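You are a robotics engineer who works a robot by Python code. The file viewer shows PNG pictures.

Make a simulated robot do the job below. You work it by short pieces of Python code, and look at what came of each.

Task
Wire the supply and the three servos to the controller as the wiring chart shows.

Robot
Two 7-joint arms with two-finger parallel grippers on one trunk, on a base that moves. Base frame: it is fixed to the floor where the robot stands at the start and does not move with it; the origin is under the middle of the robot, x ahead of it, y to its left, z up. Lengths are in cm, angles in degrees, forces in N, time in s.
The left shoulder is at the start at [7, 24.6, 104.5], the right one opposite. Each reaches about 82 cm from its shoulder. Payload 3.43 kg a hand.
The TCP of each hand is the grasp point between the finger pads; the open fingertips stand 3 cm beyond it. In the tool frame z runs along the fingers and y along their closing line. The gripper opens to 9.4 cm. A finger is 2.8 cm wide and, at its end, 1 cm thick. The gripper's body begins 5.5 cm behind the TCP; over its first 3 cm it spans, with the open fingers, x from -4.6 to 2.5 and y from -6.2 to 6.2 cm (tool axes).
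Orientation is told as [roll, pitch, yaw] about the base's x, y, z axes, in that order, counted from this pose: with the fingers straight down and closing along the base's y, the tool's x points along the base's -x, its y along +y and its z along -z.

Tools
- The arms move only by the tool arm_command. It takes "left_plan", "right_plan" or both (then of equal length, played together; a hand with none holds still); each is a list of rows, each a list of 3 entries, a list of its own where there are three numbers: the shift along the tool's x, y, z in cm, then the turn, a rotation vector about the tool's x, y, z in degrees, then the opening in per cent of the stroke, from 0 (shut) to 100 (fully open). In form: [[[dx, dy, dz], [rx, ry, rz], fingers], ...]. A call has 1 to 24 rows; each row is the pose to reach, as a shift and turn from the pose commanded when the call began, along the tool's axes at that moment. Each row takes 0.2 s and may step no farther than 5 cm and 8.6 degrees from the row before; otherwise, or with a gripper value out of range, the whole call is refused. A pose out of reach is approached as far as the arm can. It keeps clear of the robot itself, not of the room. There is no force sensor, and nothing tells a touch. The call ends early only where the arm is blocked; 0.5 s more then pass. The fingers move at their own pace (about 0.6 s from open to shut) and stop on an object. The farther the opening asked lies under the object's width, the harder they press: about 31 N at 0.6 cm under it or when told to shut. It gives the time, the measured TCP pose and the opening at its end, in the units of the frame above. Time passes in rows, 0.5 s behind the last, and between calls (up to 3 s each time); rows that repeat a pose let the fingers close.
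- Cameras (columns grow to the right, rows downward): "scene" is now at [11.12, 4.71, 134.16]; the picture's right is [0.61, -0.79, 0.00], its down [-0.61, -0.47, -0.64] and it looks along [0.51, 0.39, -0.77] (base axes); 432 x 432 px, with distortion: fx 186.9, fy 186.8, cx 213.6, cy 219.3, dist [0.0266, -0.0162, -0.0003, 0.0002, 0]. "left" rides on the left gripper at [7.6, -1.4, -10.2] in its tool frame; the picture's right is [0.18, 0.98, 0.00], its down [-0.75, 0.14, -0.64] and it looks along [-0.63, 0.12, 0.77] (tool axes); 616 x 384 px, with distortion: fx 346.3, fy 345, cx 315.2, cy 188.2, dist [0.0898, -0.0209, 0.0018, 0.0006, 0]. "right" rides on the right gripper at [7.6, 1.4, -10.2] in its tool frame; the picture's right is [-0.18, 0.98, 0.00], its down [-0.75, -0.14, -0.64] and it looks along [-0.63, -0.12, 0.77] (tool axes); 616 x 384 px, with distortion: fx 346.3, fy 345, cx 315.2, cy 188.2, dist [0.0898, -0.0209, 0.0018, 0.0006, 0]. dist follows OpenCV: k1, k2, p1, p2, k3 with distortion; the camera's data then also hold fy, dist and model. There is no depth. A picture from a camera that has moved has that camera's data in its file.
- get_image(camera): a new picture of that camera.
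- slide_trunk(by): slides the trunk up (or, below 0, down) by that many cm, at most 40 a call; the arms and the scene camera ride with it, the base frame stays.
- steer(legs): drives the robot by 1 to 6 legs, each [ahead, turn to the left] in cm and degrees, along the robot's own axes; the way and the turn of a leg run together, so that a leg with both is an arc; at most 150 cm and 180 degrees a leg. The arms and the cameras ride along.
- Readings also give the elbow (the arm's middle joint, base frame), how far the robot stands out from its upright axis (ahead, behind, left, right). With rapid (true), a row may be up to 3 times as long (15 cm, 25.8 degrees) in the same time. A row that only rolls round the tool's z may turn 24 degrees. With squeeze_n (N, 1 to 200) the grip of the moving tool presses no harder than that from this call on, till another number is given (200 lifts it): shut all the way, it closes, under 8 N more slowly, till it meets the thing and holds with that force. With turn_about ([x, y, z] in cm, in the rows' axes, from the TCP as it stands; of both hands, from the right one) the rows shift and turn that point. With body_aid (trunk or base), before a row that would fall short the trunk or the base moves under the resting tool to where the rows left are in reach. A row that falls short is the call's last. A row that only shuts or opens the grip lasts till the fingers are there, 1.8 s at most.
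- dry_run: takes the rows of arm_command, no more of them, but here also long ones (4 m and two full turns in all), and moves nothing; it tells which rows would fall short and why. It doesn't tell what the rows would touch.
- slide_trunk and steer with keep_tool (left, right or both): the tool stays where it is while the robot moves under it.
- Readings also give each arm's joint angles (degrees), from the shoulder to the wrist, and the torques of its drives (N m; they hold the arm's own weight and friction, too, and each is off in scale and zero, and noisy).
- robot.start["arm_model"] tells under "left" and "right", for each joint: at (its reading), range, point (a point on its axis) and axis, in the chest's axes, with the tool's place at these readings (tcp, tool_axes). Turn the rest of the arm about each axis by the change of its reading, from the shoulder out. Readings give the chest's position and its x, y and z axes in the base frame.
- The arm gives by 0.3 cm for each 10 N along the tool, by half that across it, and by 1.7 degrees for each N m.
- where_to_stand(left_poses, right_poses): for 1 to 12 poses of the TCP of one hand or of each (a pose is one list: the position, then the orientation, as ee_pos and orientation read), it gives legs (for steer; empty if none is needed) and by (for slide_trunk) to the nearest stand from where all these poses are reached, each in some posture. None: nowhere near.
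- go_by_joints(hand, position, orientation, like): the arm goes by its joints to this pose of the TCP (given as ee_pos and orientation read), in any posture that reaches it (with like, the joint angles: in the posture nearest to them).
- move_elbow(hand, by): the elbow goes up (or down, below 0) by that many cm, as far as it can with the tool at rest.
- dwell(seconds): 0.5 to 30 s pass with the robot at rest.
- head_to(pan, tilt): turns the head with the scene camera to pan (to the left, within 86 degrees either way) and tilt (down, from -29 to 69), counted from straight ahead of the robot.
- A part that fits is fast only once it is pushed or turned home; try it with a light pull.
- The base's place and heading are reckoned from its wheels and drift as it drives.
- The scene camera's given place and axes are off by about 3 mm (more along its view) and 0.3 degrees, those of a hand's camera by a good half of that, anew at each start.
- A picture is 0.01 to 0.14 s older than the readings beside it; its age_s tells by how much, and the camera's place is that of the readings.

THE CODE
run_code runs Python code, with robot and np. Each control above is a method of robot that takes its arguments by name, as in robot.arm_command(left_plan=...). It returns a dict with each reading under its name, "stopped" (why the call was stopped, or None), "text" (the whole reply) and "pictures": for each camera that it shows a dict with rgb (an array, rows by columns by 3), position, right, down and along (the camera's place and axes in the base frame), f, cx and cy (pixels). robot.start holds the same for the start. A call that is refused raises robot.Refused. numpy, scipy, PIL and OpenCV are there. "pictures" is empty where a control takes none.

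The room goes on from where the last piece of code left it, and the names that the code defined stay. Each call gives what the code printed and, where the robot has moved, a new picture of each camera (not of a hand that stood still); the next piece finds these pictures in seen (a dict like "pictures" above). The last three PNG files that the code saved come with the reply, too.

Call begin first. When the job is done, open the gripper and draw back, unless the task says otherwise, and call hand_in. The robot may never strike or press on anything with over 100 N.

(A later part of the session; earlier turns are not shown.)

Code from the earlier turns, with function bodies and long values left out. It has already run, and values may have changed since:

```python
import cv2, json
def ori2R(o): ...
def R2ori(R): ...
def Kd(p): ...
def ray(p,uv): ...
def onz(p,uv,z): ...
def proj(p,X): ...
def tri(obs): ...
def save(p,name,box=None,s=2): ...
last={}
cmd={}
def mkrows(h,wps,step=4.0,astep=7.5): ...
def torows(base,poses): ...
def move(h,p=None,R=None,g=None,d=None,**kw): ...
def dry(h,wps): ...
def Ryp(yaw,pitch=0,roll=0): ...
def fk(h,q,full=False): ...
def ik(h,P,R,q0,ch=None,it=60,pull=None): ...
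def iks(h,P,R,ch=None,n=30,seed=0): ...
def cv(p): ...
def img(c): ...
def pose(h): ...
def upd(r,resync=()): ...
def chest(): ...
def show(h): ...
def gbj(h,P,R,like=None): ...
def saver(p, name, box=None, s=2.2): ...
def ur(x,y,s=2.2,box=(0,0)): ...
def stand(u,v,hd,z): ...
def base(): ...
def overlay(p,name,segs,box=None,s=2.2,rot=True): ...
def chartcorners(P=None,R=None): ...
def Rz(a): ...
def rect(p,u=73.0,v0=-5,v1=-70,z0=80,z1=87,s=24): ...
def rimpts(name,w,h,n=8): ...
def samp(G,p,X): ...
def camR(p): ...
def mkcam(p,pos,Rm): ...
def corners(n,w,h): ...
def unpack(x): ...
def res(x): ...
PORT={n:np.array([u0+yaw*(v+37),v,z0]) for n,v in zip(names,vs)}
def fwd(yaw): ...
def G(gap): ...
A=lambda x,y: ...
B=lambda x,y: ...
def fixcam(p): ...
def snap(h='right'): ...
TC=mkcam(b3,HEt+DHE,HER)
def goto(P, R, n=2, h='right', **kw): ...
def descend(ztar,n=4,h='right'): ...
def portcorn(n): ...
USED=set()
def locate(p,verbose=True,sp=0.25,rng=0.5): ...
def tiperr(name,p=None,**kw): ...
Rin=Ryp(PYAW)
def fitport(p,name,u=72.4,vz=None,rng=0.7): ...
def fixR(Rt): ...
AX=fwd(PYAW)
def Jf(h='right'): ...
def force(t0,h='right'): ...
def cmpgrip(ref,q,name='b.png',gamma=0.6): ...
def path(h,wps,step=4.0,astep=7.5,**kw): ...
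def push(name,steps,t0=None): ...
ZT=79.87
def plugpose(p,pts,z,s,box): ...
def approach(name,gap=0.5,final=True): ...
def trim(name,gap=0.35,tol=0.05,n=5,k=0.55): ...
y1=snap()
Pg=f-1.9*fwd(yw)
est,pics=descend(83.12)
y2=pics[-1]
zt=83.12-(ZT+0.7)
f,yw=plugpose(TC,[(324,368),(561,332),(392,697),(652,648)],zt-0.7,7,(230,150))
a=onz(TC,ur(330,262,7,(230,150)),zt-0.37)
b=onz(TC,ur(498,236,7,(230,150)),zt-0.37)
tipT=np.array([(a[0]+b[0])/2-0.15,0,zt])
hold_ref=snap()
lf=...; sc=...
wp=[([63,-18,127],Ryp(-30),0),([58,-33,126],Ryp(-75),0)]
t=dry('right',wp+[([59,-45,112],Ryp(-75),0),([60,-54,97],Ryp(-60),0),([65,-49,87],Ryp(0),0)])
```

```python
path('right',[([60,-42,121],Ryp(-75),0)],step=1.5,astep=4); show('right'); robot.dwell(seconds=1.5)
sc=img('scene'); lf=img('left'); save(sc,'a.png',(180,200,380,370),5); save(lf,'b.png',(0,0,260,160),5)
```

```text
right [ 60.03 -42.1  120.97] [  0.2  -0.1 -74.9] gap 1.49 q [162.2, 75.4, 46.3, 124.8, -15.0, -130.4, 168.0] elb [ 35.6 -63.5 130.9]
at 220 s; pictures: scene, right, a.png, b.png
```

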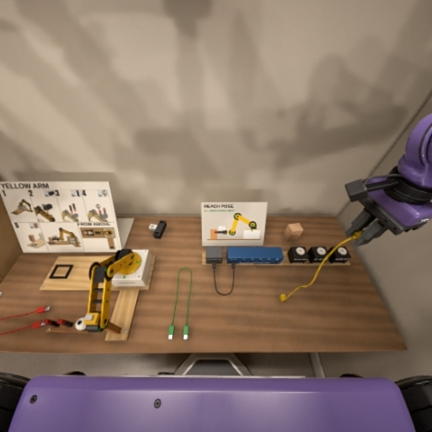

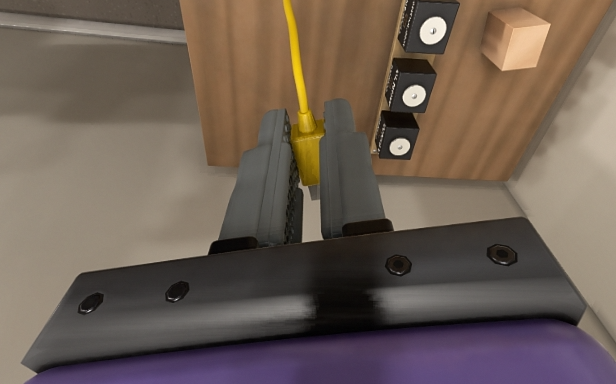

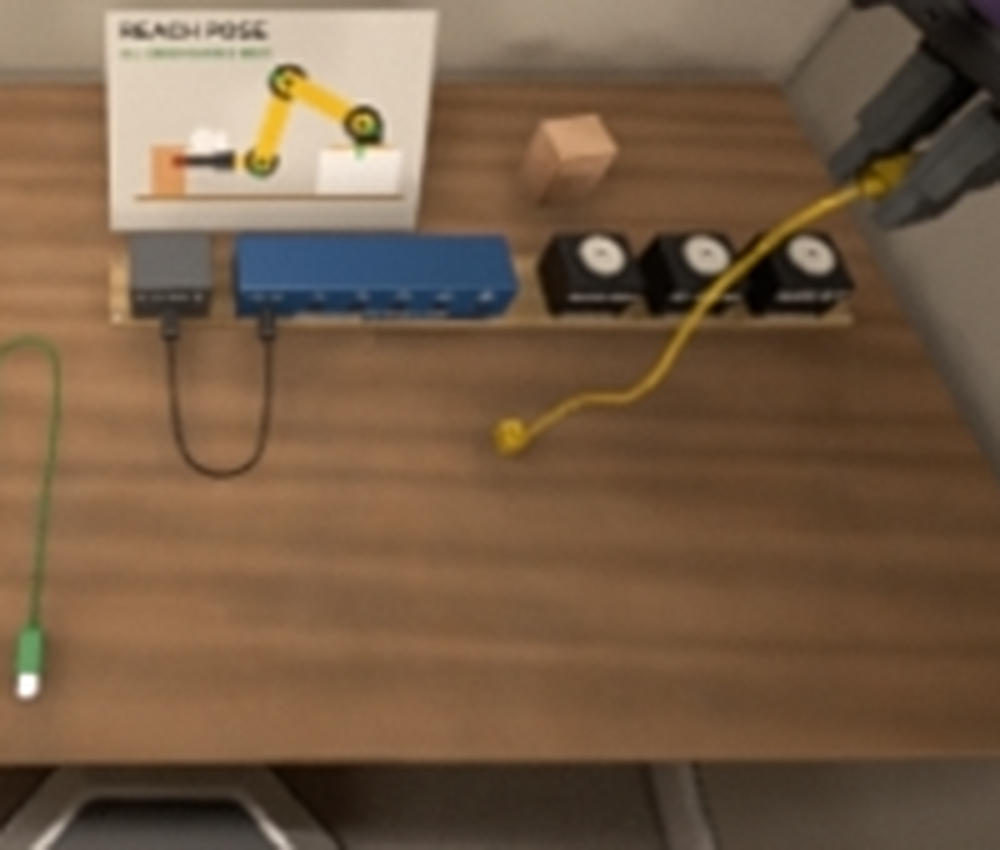

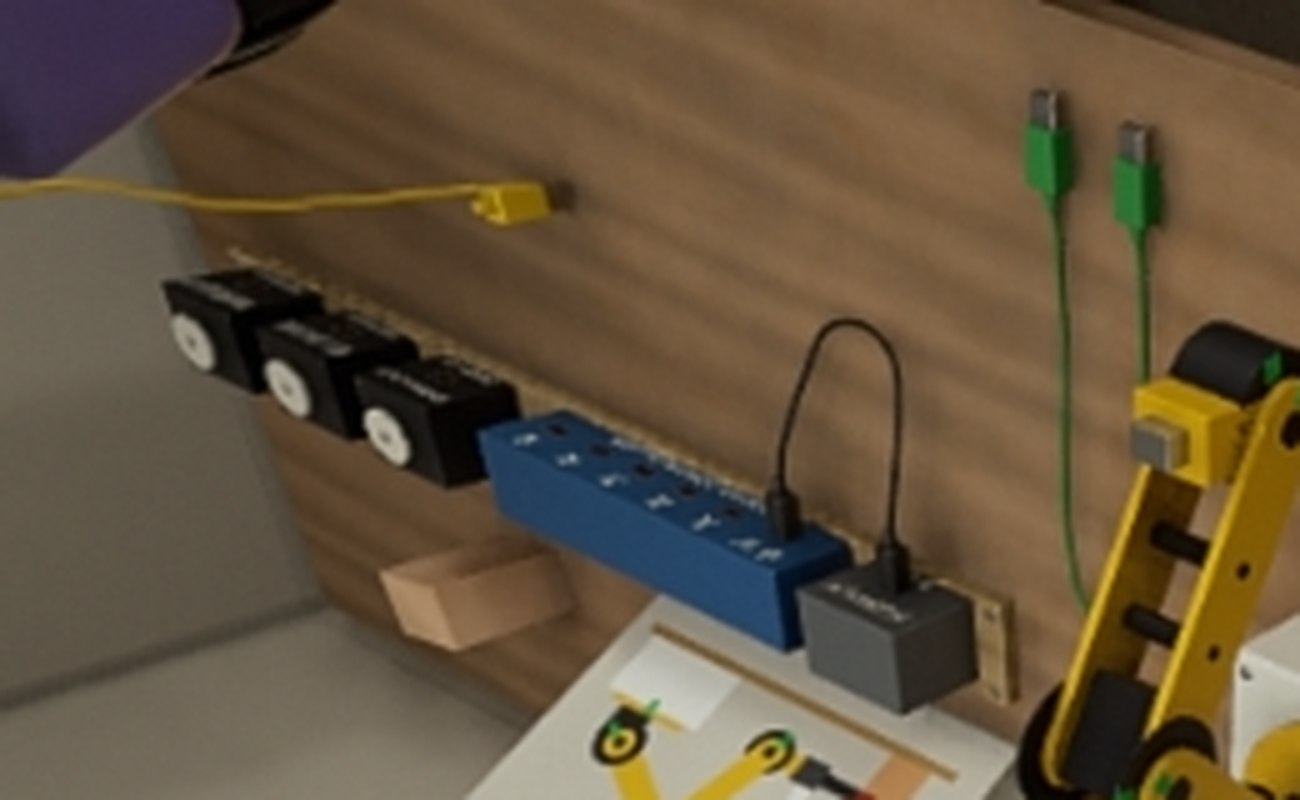

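```python
print(tri([(sc,(180+507/5,200+445/5)),(lf,(570/5,196/5))]))
wp=[([60,-44,118.5],Ryp(-73),0),([60,-53,112],Ryp(-70),0),([60,-61,100],Ryp(-65),0),([61,-61,90],Ryp(-45),0),([65,-50,86.5],Ryp(0),0)]
t=dry('right',wp); print(t)
if 'every row' in t:
    path('right',wp[:3],step=1.5,astep=5); show('right'); sc0=img('scene')
    path('right',wp[3:],step=1.5,astep=5); show('right')
    sc=img('scene'); lf=img('left'); save(np.hstack([x['rgb'][200:370,220:400] for x in (sc0,sc)]),'a.png',s=4); save(lf,'b.png',(0,0,260,160),5)
```

```text
(array([ 61.53424973, -37.62399723,  79.45014362]), [array([0.9, 2.6]), array([0.4, 3.9])])
right hand would fall short: row 5 (row 5: joint 1 at its end (1 is at the shoulder); short by 3.2 cm and 12.0 degrees; another posture of the arm reaches the last pose; with body_aid the robot looks for a place from which the rows are in reach)
at 223 s; pictures: scene
```

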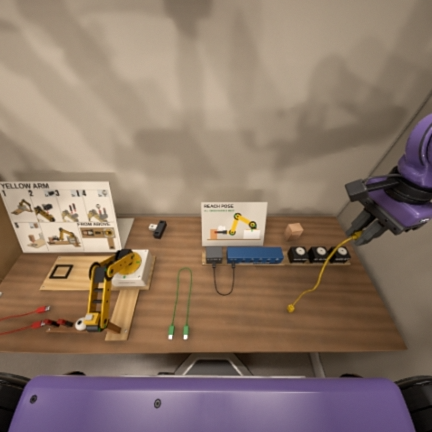

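```python
def ycent(p,box,col='y'):
    a=p['rgb'].astype(int); m=(a[...,0]>150)&(a[...,1]>110)&(a[...,2]<50)
    m=cv2.erode(m.astype(np.uint8),np.ones((3,3),np.uint8)); mm=np.zeros_like(m); mm[box[1]:box[3],box[0]:box[2]]=1
    ys,xs=np.nonzero(m*mm); return (xs.mean().round(1),ys.mean().round(1)) if len(xs) else None
robot.dwell(seconds=8)
for i in range(5):
    robot.dwell(seconds=0.5); sc=img('scene'); lf=img('left'); a=ycent(sc,(240,275,330,340)); b=ycent(lf,(70,0,200,90)); print(a,b, tri([(sc,a),(lf,b)])[0].round(1) if a and b else '')
save(sc,'a.png',(180,200,380,370),5); save(lf,'b.png',(0,0,260,160),5)
```

```text
(np.float64(282.0), np.float64(288.0)) None 
(np.float64(291.7), np.float64(302.0)) None 
(np.float64(281.7), np.float64(290.3)) (np.float64(96.5), np.float64(38.0)) [ 59.4 -35.5  85.3]
(np.float64(290.0), np.float64(296.0)) (np.float64(92.0), np.float64(34.0)) [ 58.5 -38.1  84.5]
(np.float64(283.8), np.float64(294.4)) None
at 238 s; pictures: scene, a.png, b.png
```

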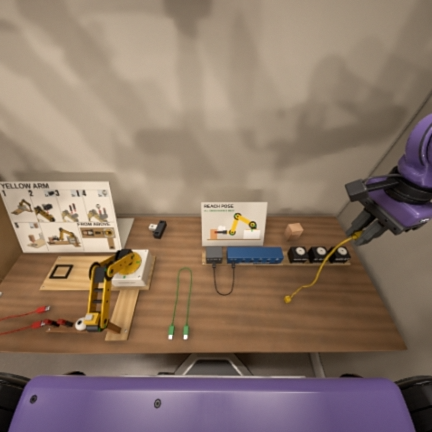

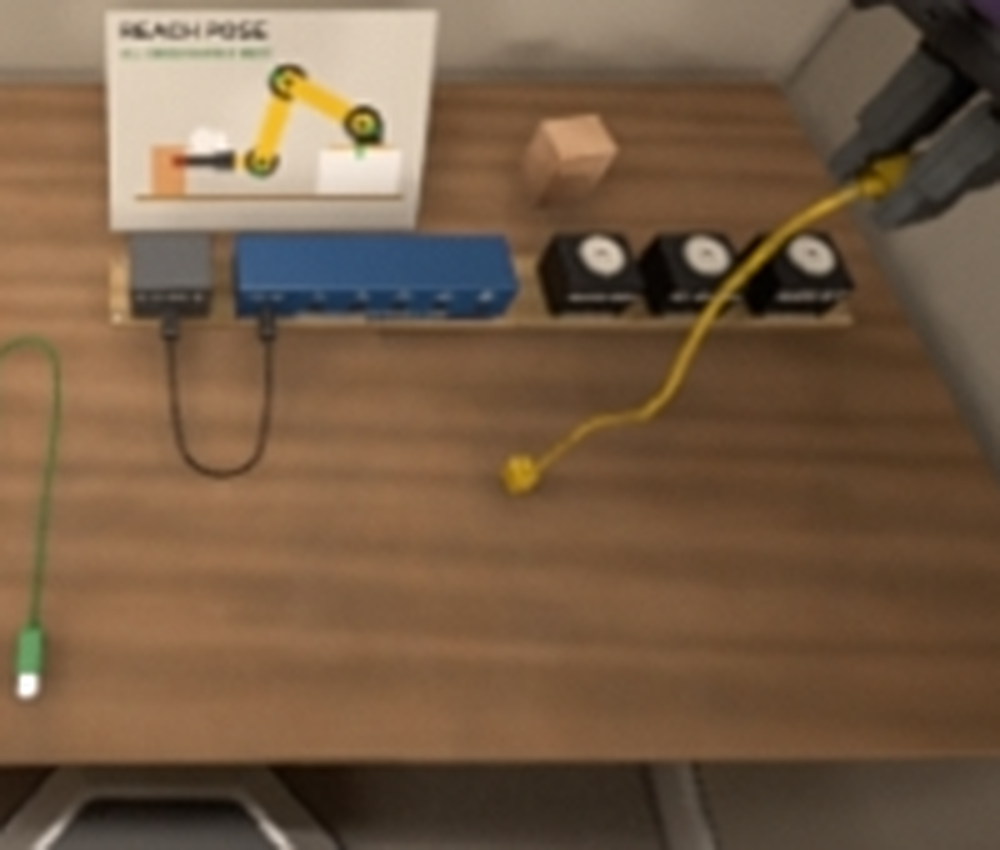

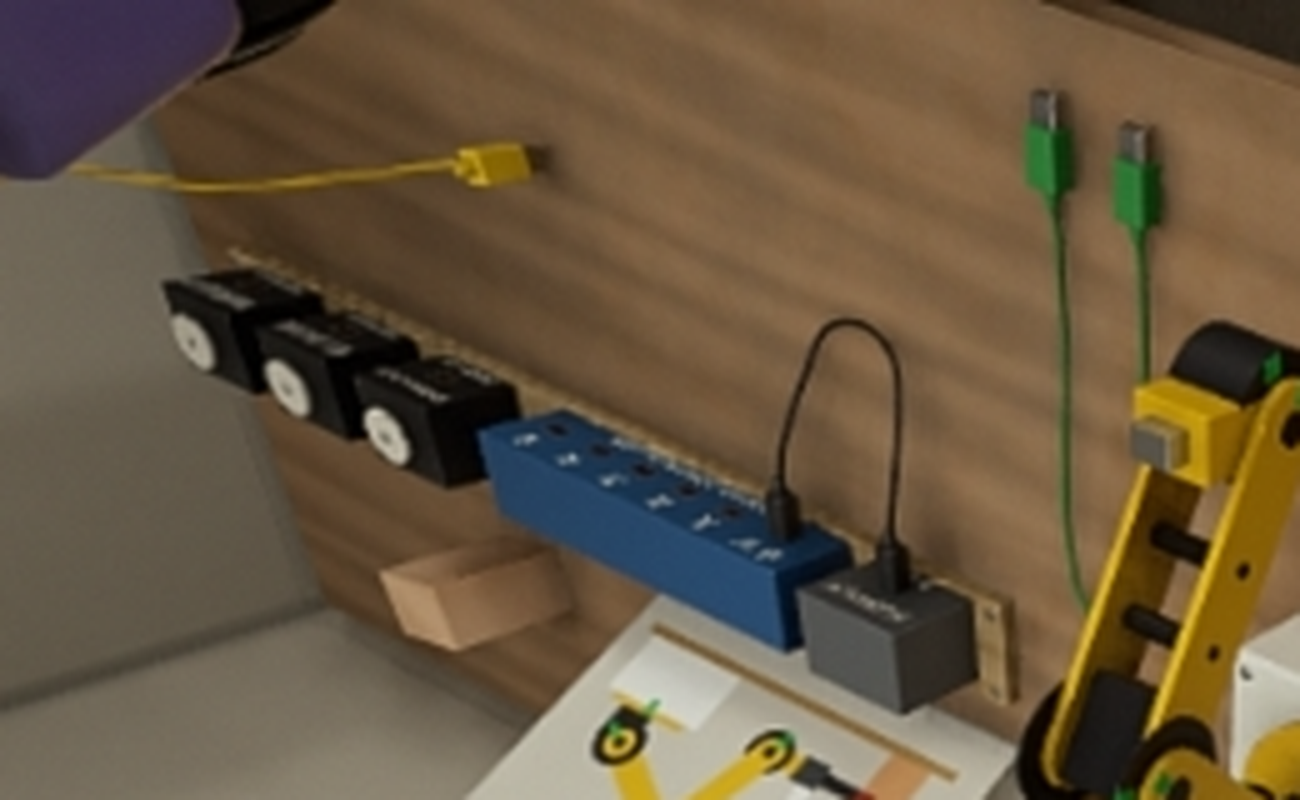

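```python
path('right',wp[:3],step=1.5,astep=5); show('right')
sc=img('scene'); lf=img('left'); save(sc,'a.png',(220,200,420,370),5); save(lf,'b.png',(0,0,260,160),5)
print(dry('right',[([62,-57,92],Ryp(-40),0),([66,-48,86.5],Ryp(0),0)]))
```

```text
right [ 59.73 -61.15 100.1 ] [ -0.1   0.1 -65.3] gap 1.49 q [148.8, 116.3, 39.2, 115.4, -60.7, -130.8, 120.3] elb [ 27.1 -62.7 112.1]
every row is in reach
at 246 s; pictures: scene, right, a.png, b.png
```

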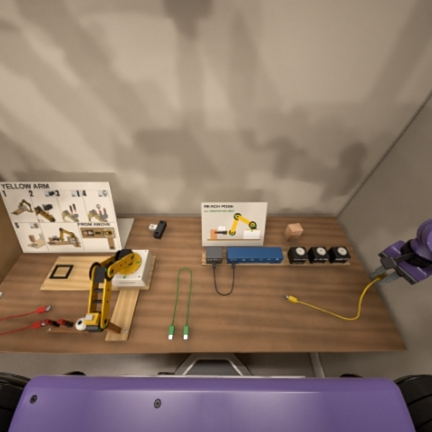

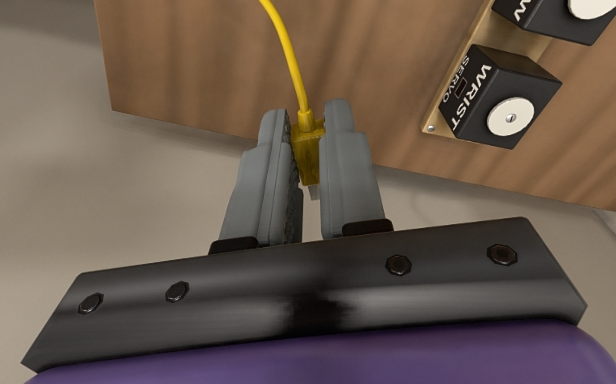

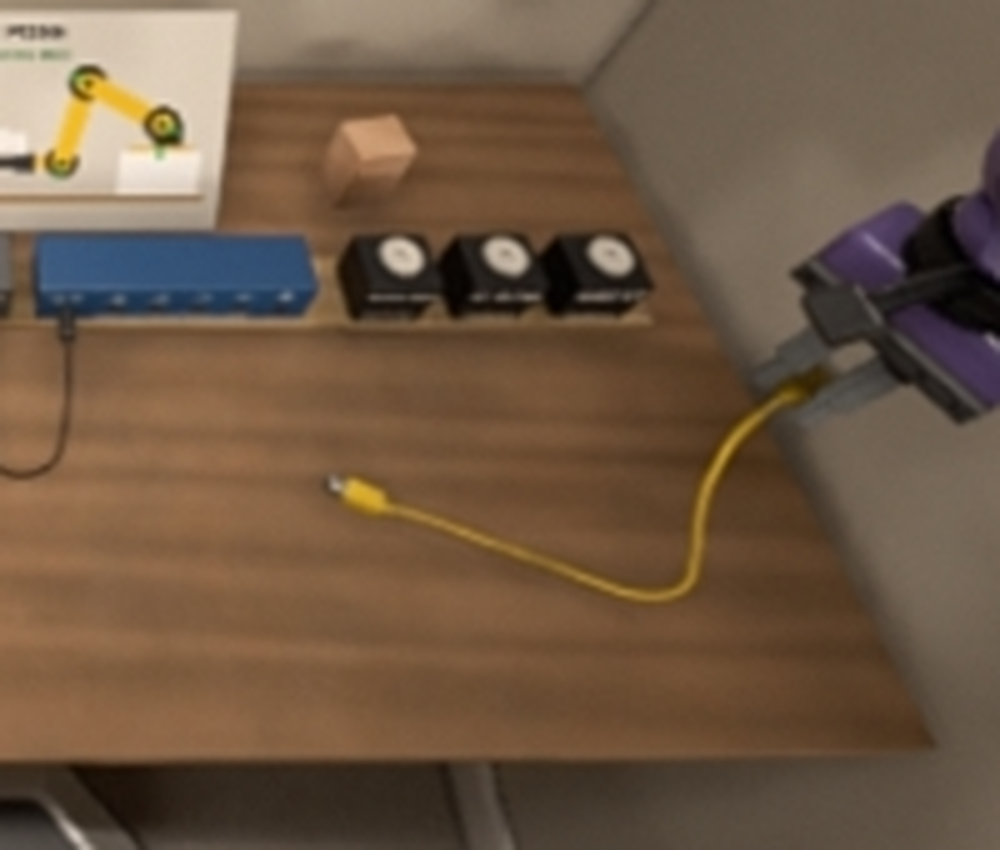

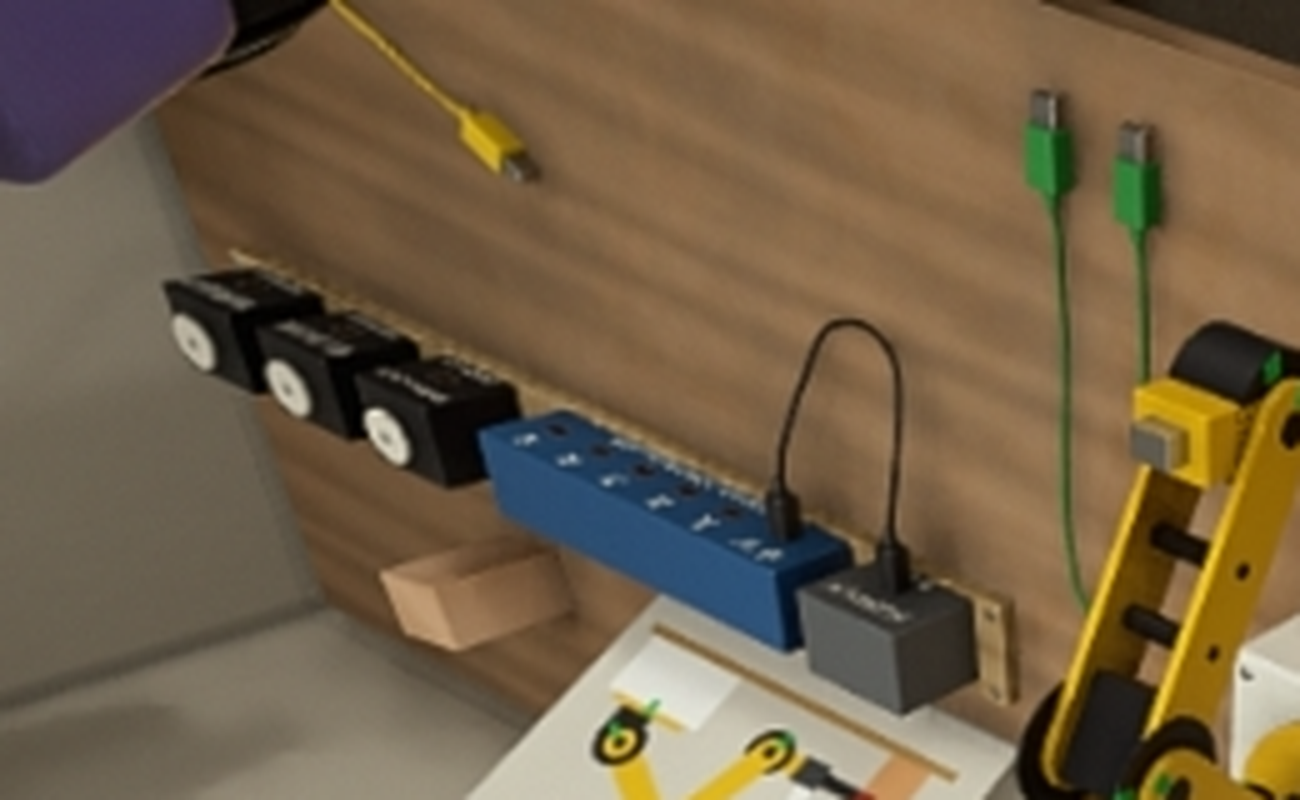

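```python
wp=[([64,-60,93],Ryp(-25),0),([66,-56,87],Ryp(0),0),([66,PORT['sh'][1],85.8],Rin,0)]
t=dry('right',wp); print(t)
if 'every row' in t:
    path('right',wp,step=1.5,astep=5); show('right')
    e,q=approach('sh'); e,q=trim('sh'); cmpgrip(hold_ref,q,gamma=0.8); overlay(q,'a.png',[[X] for X in PORT.values()])
```

```text
every row is in reach
right [ 65.9  -45.95  85.9 ] [-0.2  0.1  0.2] gap 1.49 q [119.8, 57.0, 21.1, 110.8, -74.9, -51.9, 56.5] elb [ 46.7 -59.8 128.9]
ports ['4', 'wr'] corr [ 0.05  0.3   0.01  0.   -0.01 -0.08] rms 0.36
tip-port [-3.07 -0.04  0.27] by reading [-3.08 -0.22  0.14] ori [-0.09  0.06  0.17]
ports ['5', 'el', 'wr'] corr [-0.1  -0.03 -0.01  0.13 -0.    0.13] rms 0.67
tip-port [-1.37 -0.12  0.04] by reading [-1.35 -0.16  0.01] ori [ 0.52 -0.06  0.87]
ports ['5', 'el', 'wr'] corr [ 0.   -0.03  0.11  0.03 -0.02 -0.02] rms 0.66
tip-port [-0.76  0.02 -0.11] by reading [-0.77 -0.02 -0.14] ori [ 0.55 -0.06  0.93]
ports ['5', 'el', 'wr'] corr [-0.05 -0.   -0.03  0.12 -0.    0.06] rms 0.69
tip-port [-0.58  0.06 -0.03] by reading [-0.49  0.01 -0.22] ori [ 0.55 -0.06  0.9 ]
tip-port [-0.58  0.06 -0.03] by reading [-0.49  0.01 -0.22] ori [ 0.55 -0.06  0.9 ]
tip-port [-0.35  0.02 -0.04] by reading [-0.32 -0.05 -0.19] ori [ 0.35 -0.    0.74]
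at 253 s; pictures: scene, right, b.png, a.png
```

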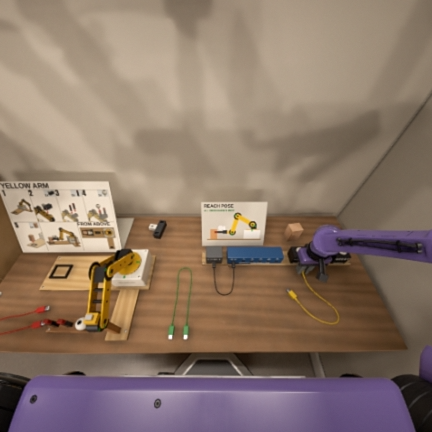

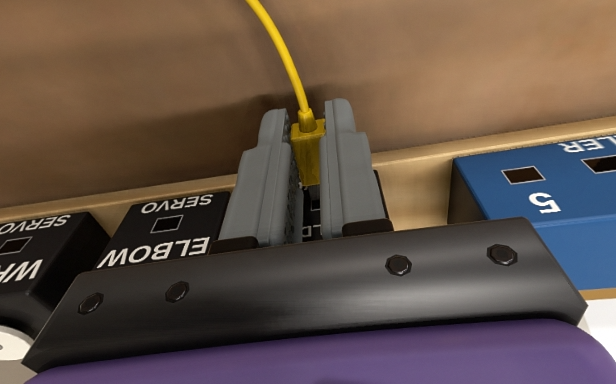

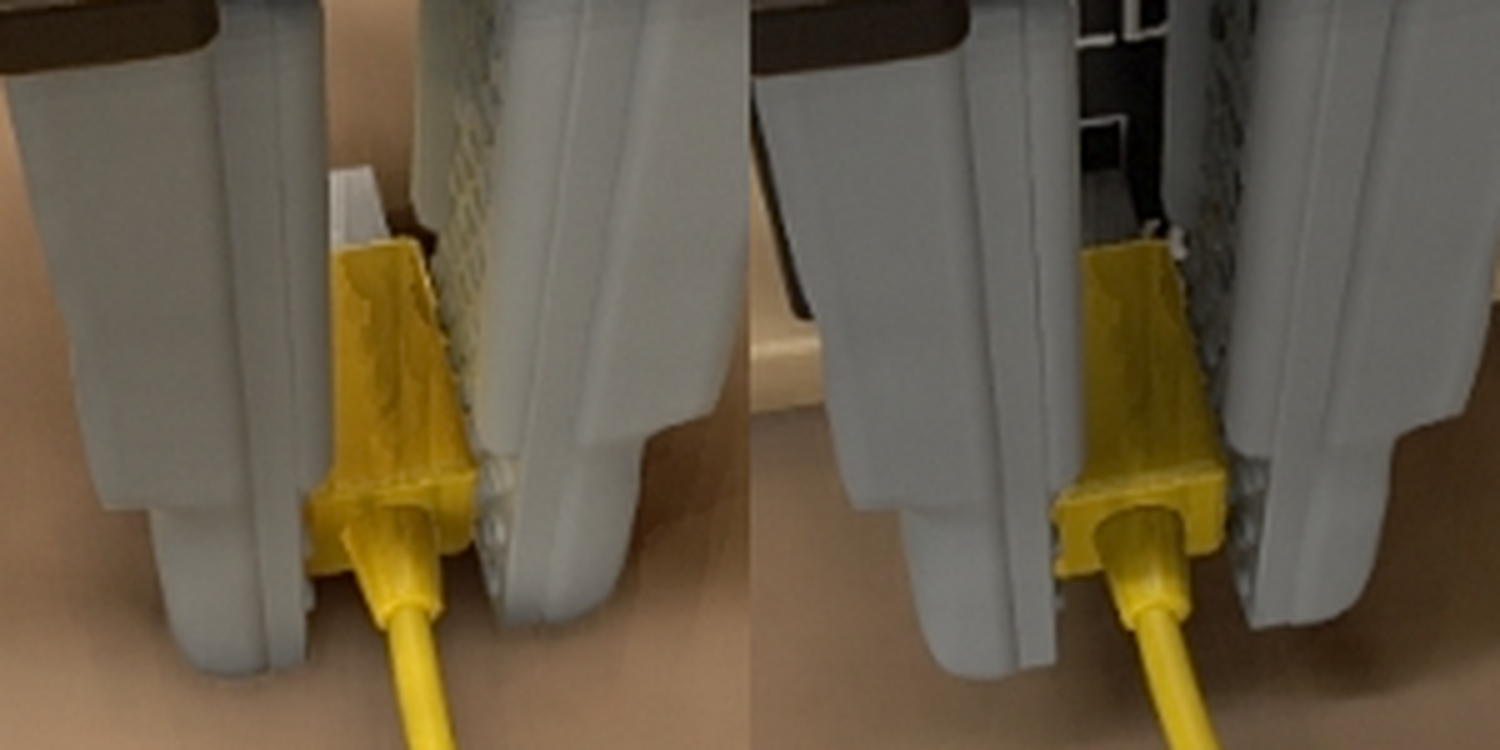

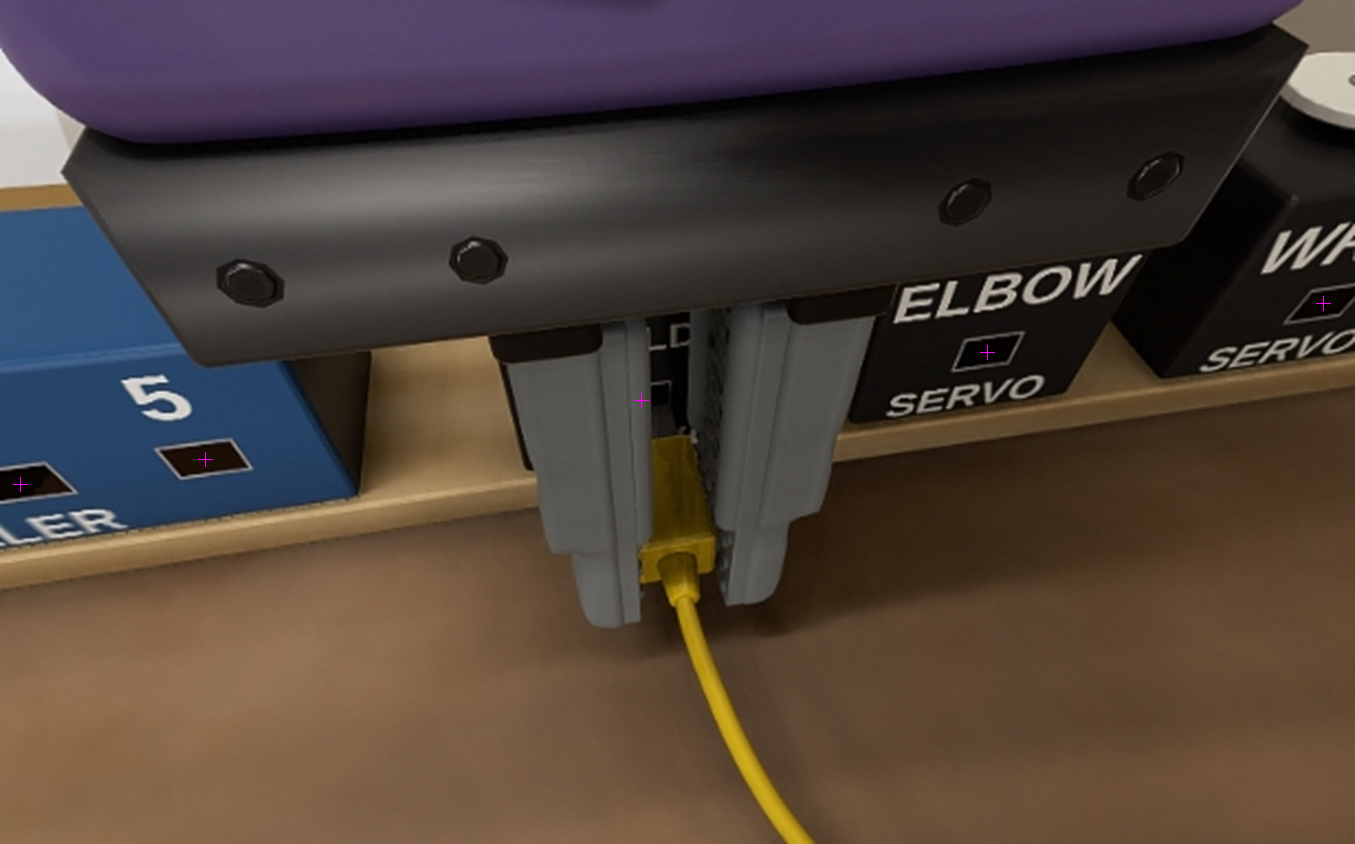

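```python
t0=np.array(last['right_joint torques'])
e,q=push('sh',[0.25,0.25,0.25,0.3],t0); cmpgrip(hold_ref,q,gamma=0.7)
```

```text
tip [-0.15  0.05 -0.04] n 2 ori [ 0.3 -0.1  0.8] cmd [ 68.92 -45.63  85.62] F [ 1.  -0.2 -1.8]
tip [ 0.13  0.06 -0.  ] n 2 ori [ 0.4 -0.1  0.8] cmd [ 69.17 -45.63  85.62] F [-0.1 -1.3 -0.5]
tip [0.3  0.05 0.01] n 2 ori [0.3 0.1 0.7] cmd [ 69.42 -45.62  85.62] F [ 3.2  0.1 -2.4]
tip [0.61 0.04 0.02] n 2 ori [ 0.3 -0.   0.8] cmd [ 69.72 -45.62  85.62] F [ 1.2 -1.3  2.5]
at 256 s; pictures: scene, right, b.png
```

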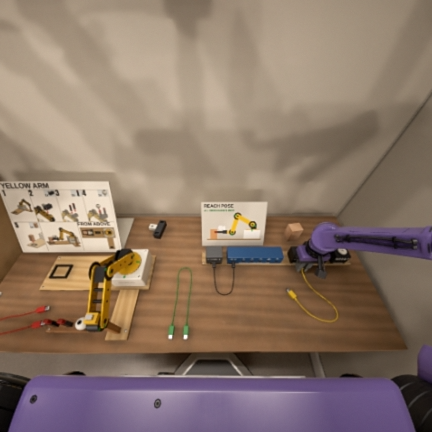

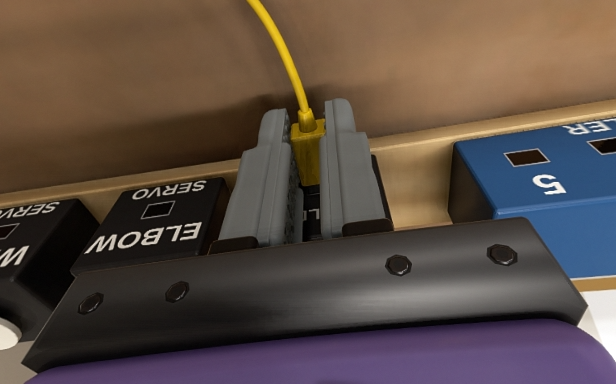

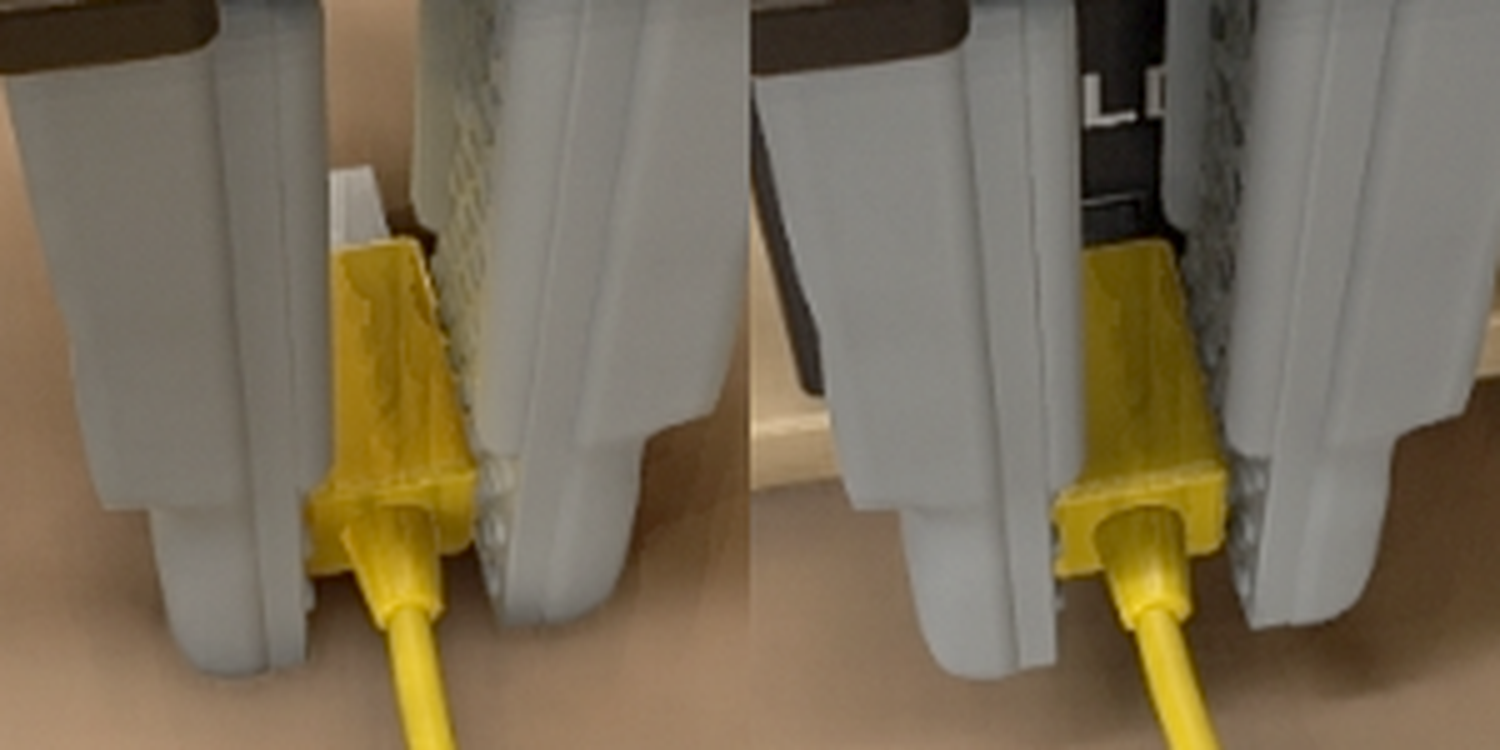

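```python
def home(name,t0,Fmax=23,nmax=10,step=0.25):
    prev=None; still=0
    for i in range(nmax):
        e,q=push(name,[step],t0)
        if force(t0)@AX>Fmax: break
    return e,q
e,q=home('sh',t0); cmpgrip(hold_ref,q,gamma=0.7)
```

```text
tip [0.65 0.04 0.02] n 2 ori [0.3 0.1 0.8] cmd [ 69.97 -45.62  85.62] F [ 4.4 -1.7  1.6]
tip [0.76 0.05 0.02] n 2 ori [0.3 0.5 0.8] cmd [ 70.22 -45.62  85.62] F [ 7.7 -1.5 -0.7]
tip [1.09 0.05 0.01] n 2 ori [0.3 0.3 0.8] cmd [ 70.47 -45.62  85.62] F [ 5.6 -2.1  1.9]
tip [1.28 0.05 0.02] n 2 ori [0.3 0.3 0.8] cmd [ 70.72 -45.61  85.62] F [ 9.2 -1.7 -1.5]
tip [1.28 0.05 0.01] n 2 ori [0.3 0.4 0.7] cmd [ 70.97 -45.61  85.62] F [12.2 -0.8 -3.3]
tip [1.29 0.05 0.01] n 2 ori [0.4 0.8 0.8] cmd [ 71.22 -45.61  85.62] F [18.2 -2.8 -4.1]
tip [1.29 0.05 0.01] n 2 ori [0.4 1.2 0.8] cmd [ 71.47 -45.61  85.62] F [22.8 -4.2 -3.2]
tip [1.3  0.04 0.  ] n 2 ori [0.4 1.4 0.9] cmd [ 71.72 -45.61  85.62] F [27.8 -3.9 -7.2]
at 261 s; pictures: scene, right, left, b.png
```

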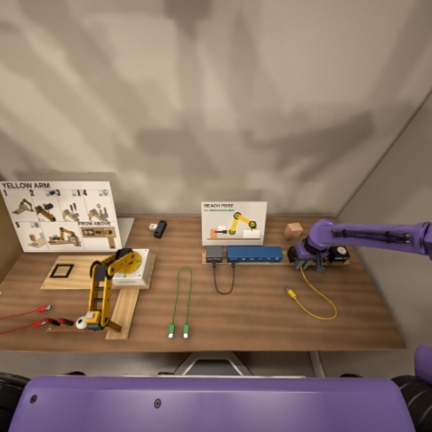

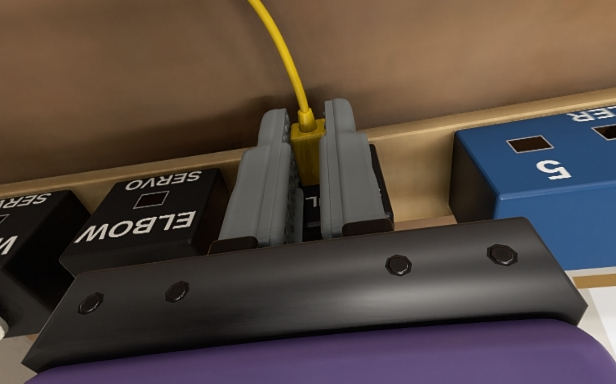

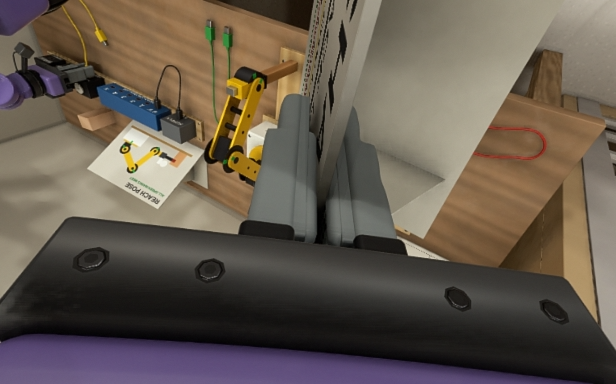

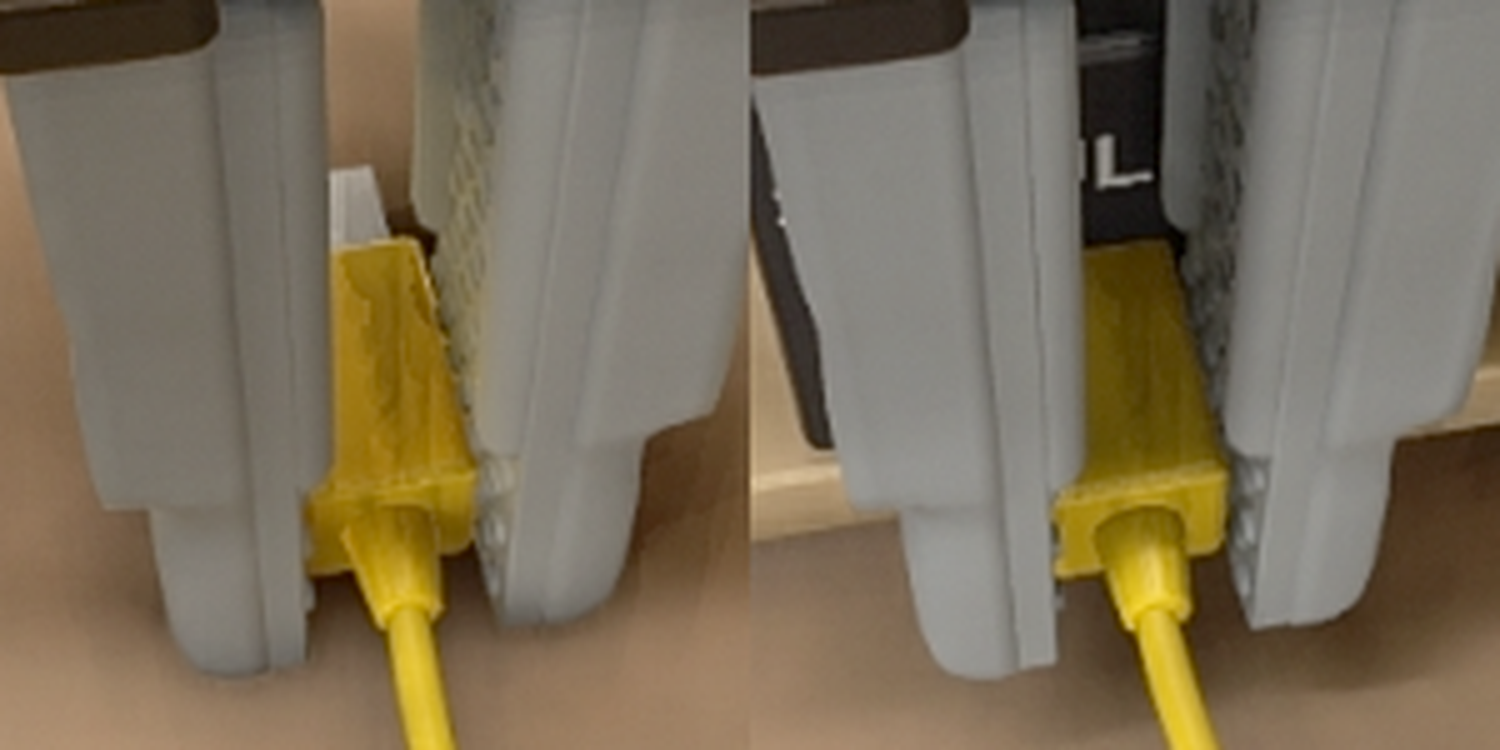

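```python
def finish(name,t0,depth,gap=2.8):
    # relax, light pull, back to neutral, release, rise
    for i in range(10):
        F=force(t0)@AX
        if F<-2.5: break
        e,q=push(name,[-0.5 if F>12 else -0.22],t0)
        if e[0]<depth-0.08: print('MOVED'); return False
    e,q=push(name,[0.3],t0)
    move('right',g=G(gap)); USED.add(name); z=snap()
    move('right',d=[0,0,5],step=1.5); return z
z1=finish('sh',t0,1.29)
if z1:
    sc=img('scene'); save(sc,'b.png',(260,260,360,340),10)
    a=onz(sc,(288,290),80.6); b=onz(sc,(297,298),80.6); print(a,b)
    yw=np.degrees(np.arctan2(*(a-b)[[1,0]])); print(yw); c=(a+b)/2
    move('right',np.r_[(c-1*fwd(yw))[:2],90],Ryp(yw),g=G(3.6))
    move('right',d=[0,0,-3]); show('right'); c1=snap()
    saver(c1,'a.png',(200,170,420,350),5)
```

```text
tip [ 1.31  0.05 -0.  ] n 2 ori [0.4 1.  0.8] cmd [ 71.22 -45.61  85.62] F [17.4 -3.8 -0.4]
tip [1.31 0.05 0.  ] n 2 ori [0.3 0.6 0.8] cmd [ 70.72 -45.61  85.62] F [12.  -2.8 -1.3]
tip [1.3  0.04 0.01] n 2 ori [0.5 0.5 0.8] cmd [ 70.5  -45.62  85.62] F [ 4.9 -4.2  2.9]
tip [1.3  0.04 0.01] n 2 ori [0.4 0.2 0.8] cmd [ 70.28 -45.62  85.62] F [ 0.5 -2.4  4.5]
tip [1.3  0.04 0.01] n 2 ori [ 0.4 -0.   0.8] cmd [ 70.06 -45.62  85.62] F [-3.8 -1.9  5.2]
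tip [1.3  0.05 0.01] n 2 ori [0.4 0.3 0.7] cmd [ 70.36 -45.62  85.62] F [ 1.1 -0.9  4.1]
[ 61.75040856 -39.47722865  80.6       ] [ 58.85523414 -42.00425984  80.6       ]
41.11583679391125
right [ 59.53 -41.43  87.21] [ 0.1  0.  41. ] gap 3.6 q [123.6, 63.9, 19.9, 126.8, -87.1, -58.8, 33.1] elb [ 43.8 -61.2 127.9]
at 269 s; pictures: scene, right, left, b.png, a.png
```

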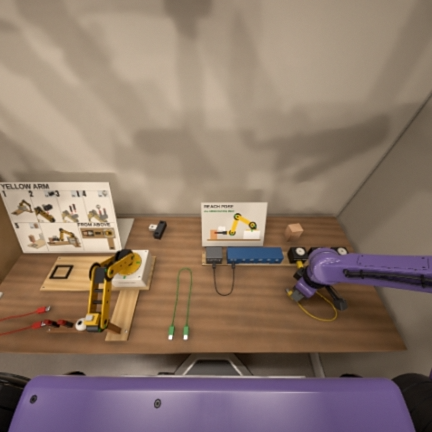

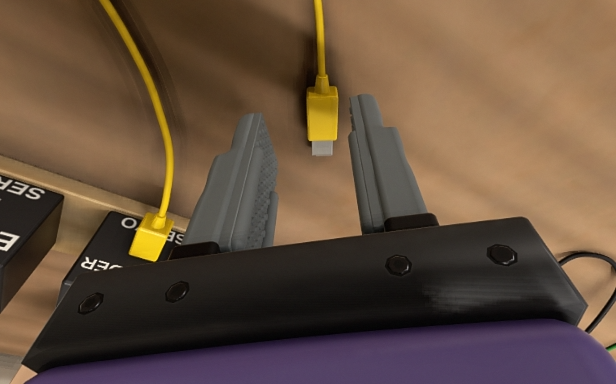

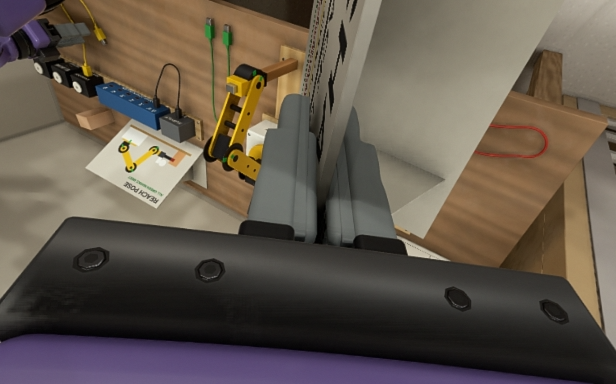

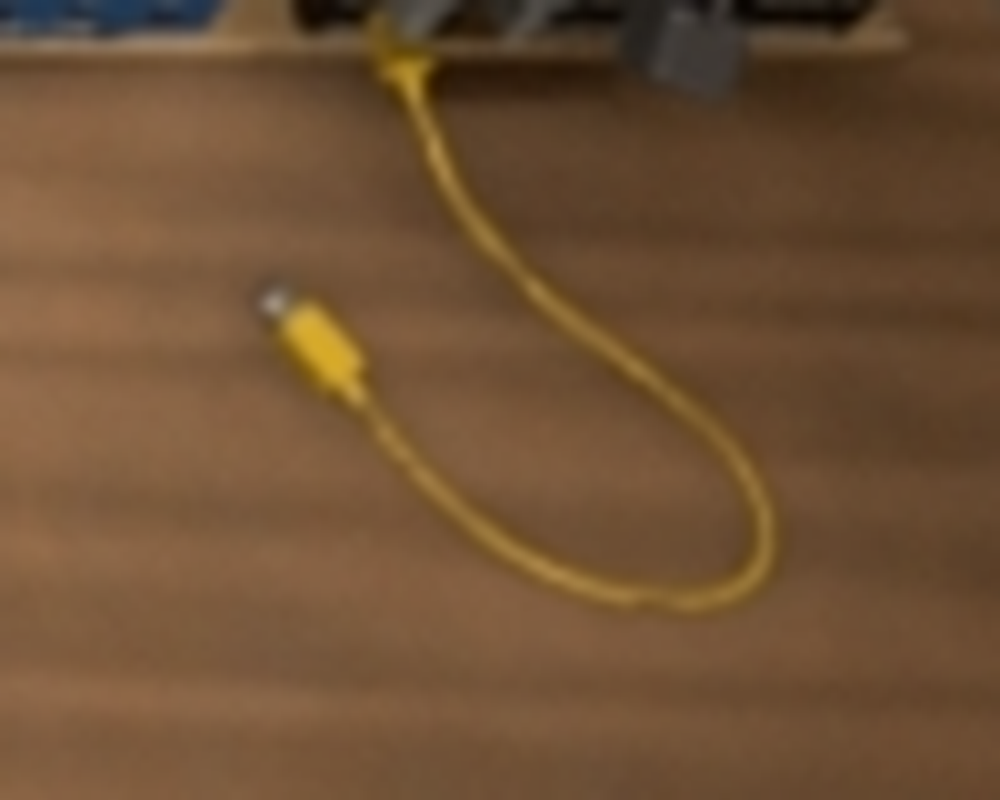

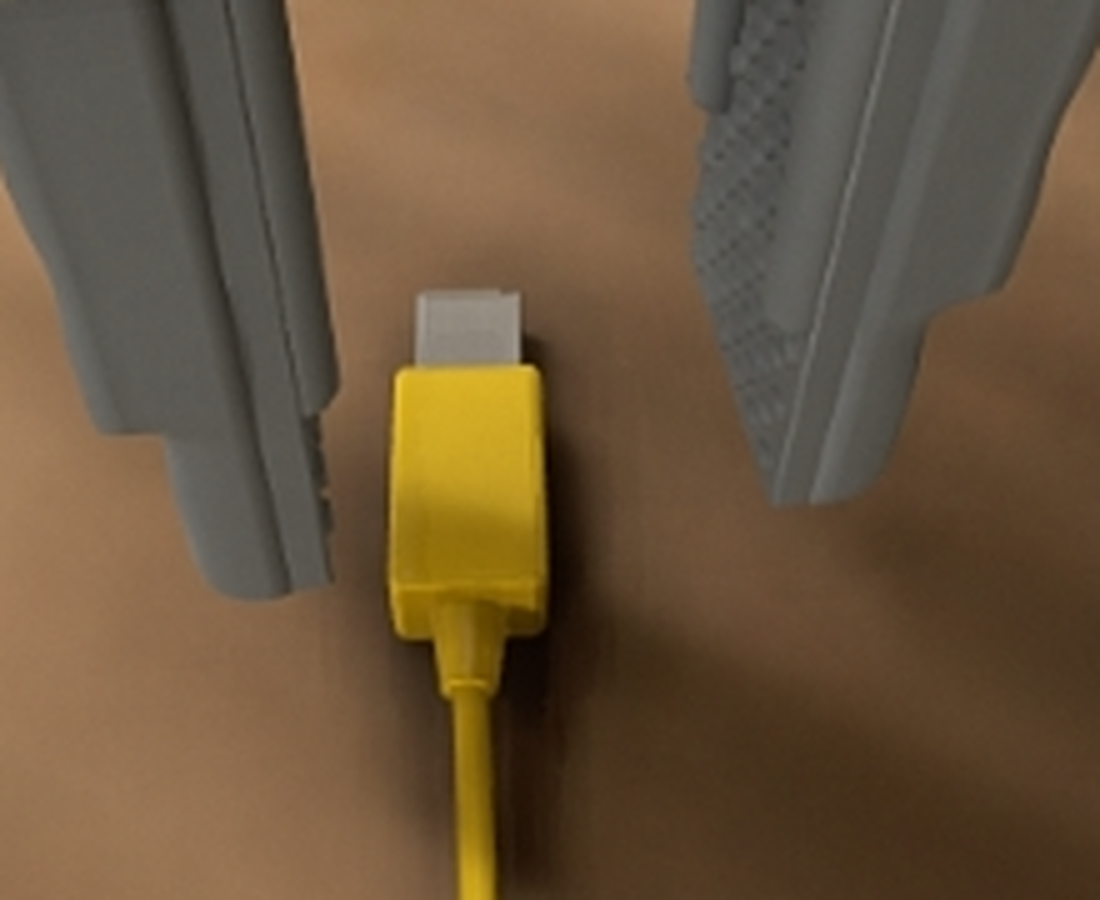

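```python
def pregrasp(f,yw,back=1.9,gap=3.4):
    Pg=f-back*fwd(yw); Pg[2]=85.2
    goto(Pg,Ryp(yw),g=G(gap))
    est,pics=descend(83.12); show('right'); saver(pics[-1],'a.png',(230,150,380,300),7)
    return est,pics[-1]
f,yw=plugpose(c1,[(394,366),(541,364),(388,590),(549,584)],ZT+1.4,5,(200,170))
est,y2=pregrasp(f,yw)
```

```text
front [ 61.1  -39.88  81.27] yaw 31.4 len 2.54 w 1.58 1.58
offs [[0.0, -0.1, 0.1], [-0.09, -0.05, 0.1], [-0.11, -0.24, 0.18], [-0.08, -0.2, 0.06], [-0.13, -0.21, 0.13]]
est [ 59.56 -41.    83.12]
right [ 59.52 -41.05  83.14] [ 0.   0.  31.3] gap 3.41 q [114.0, 58.5, 22.8, 122.4, -92.8, -52.0, 45.3] elb [ 46.4 -60.  126.5]
at 273 s; pictures: scene, right, a.png
```

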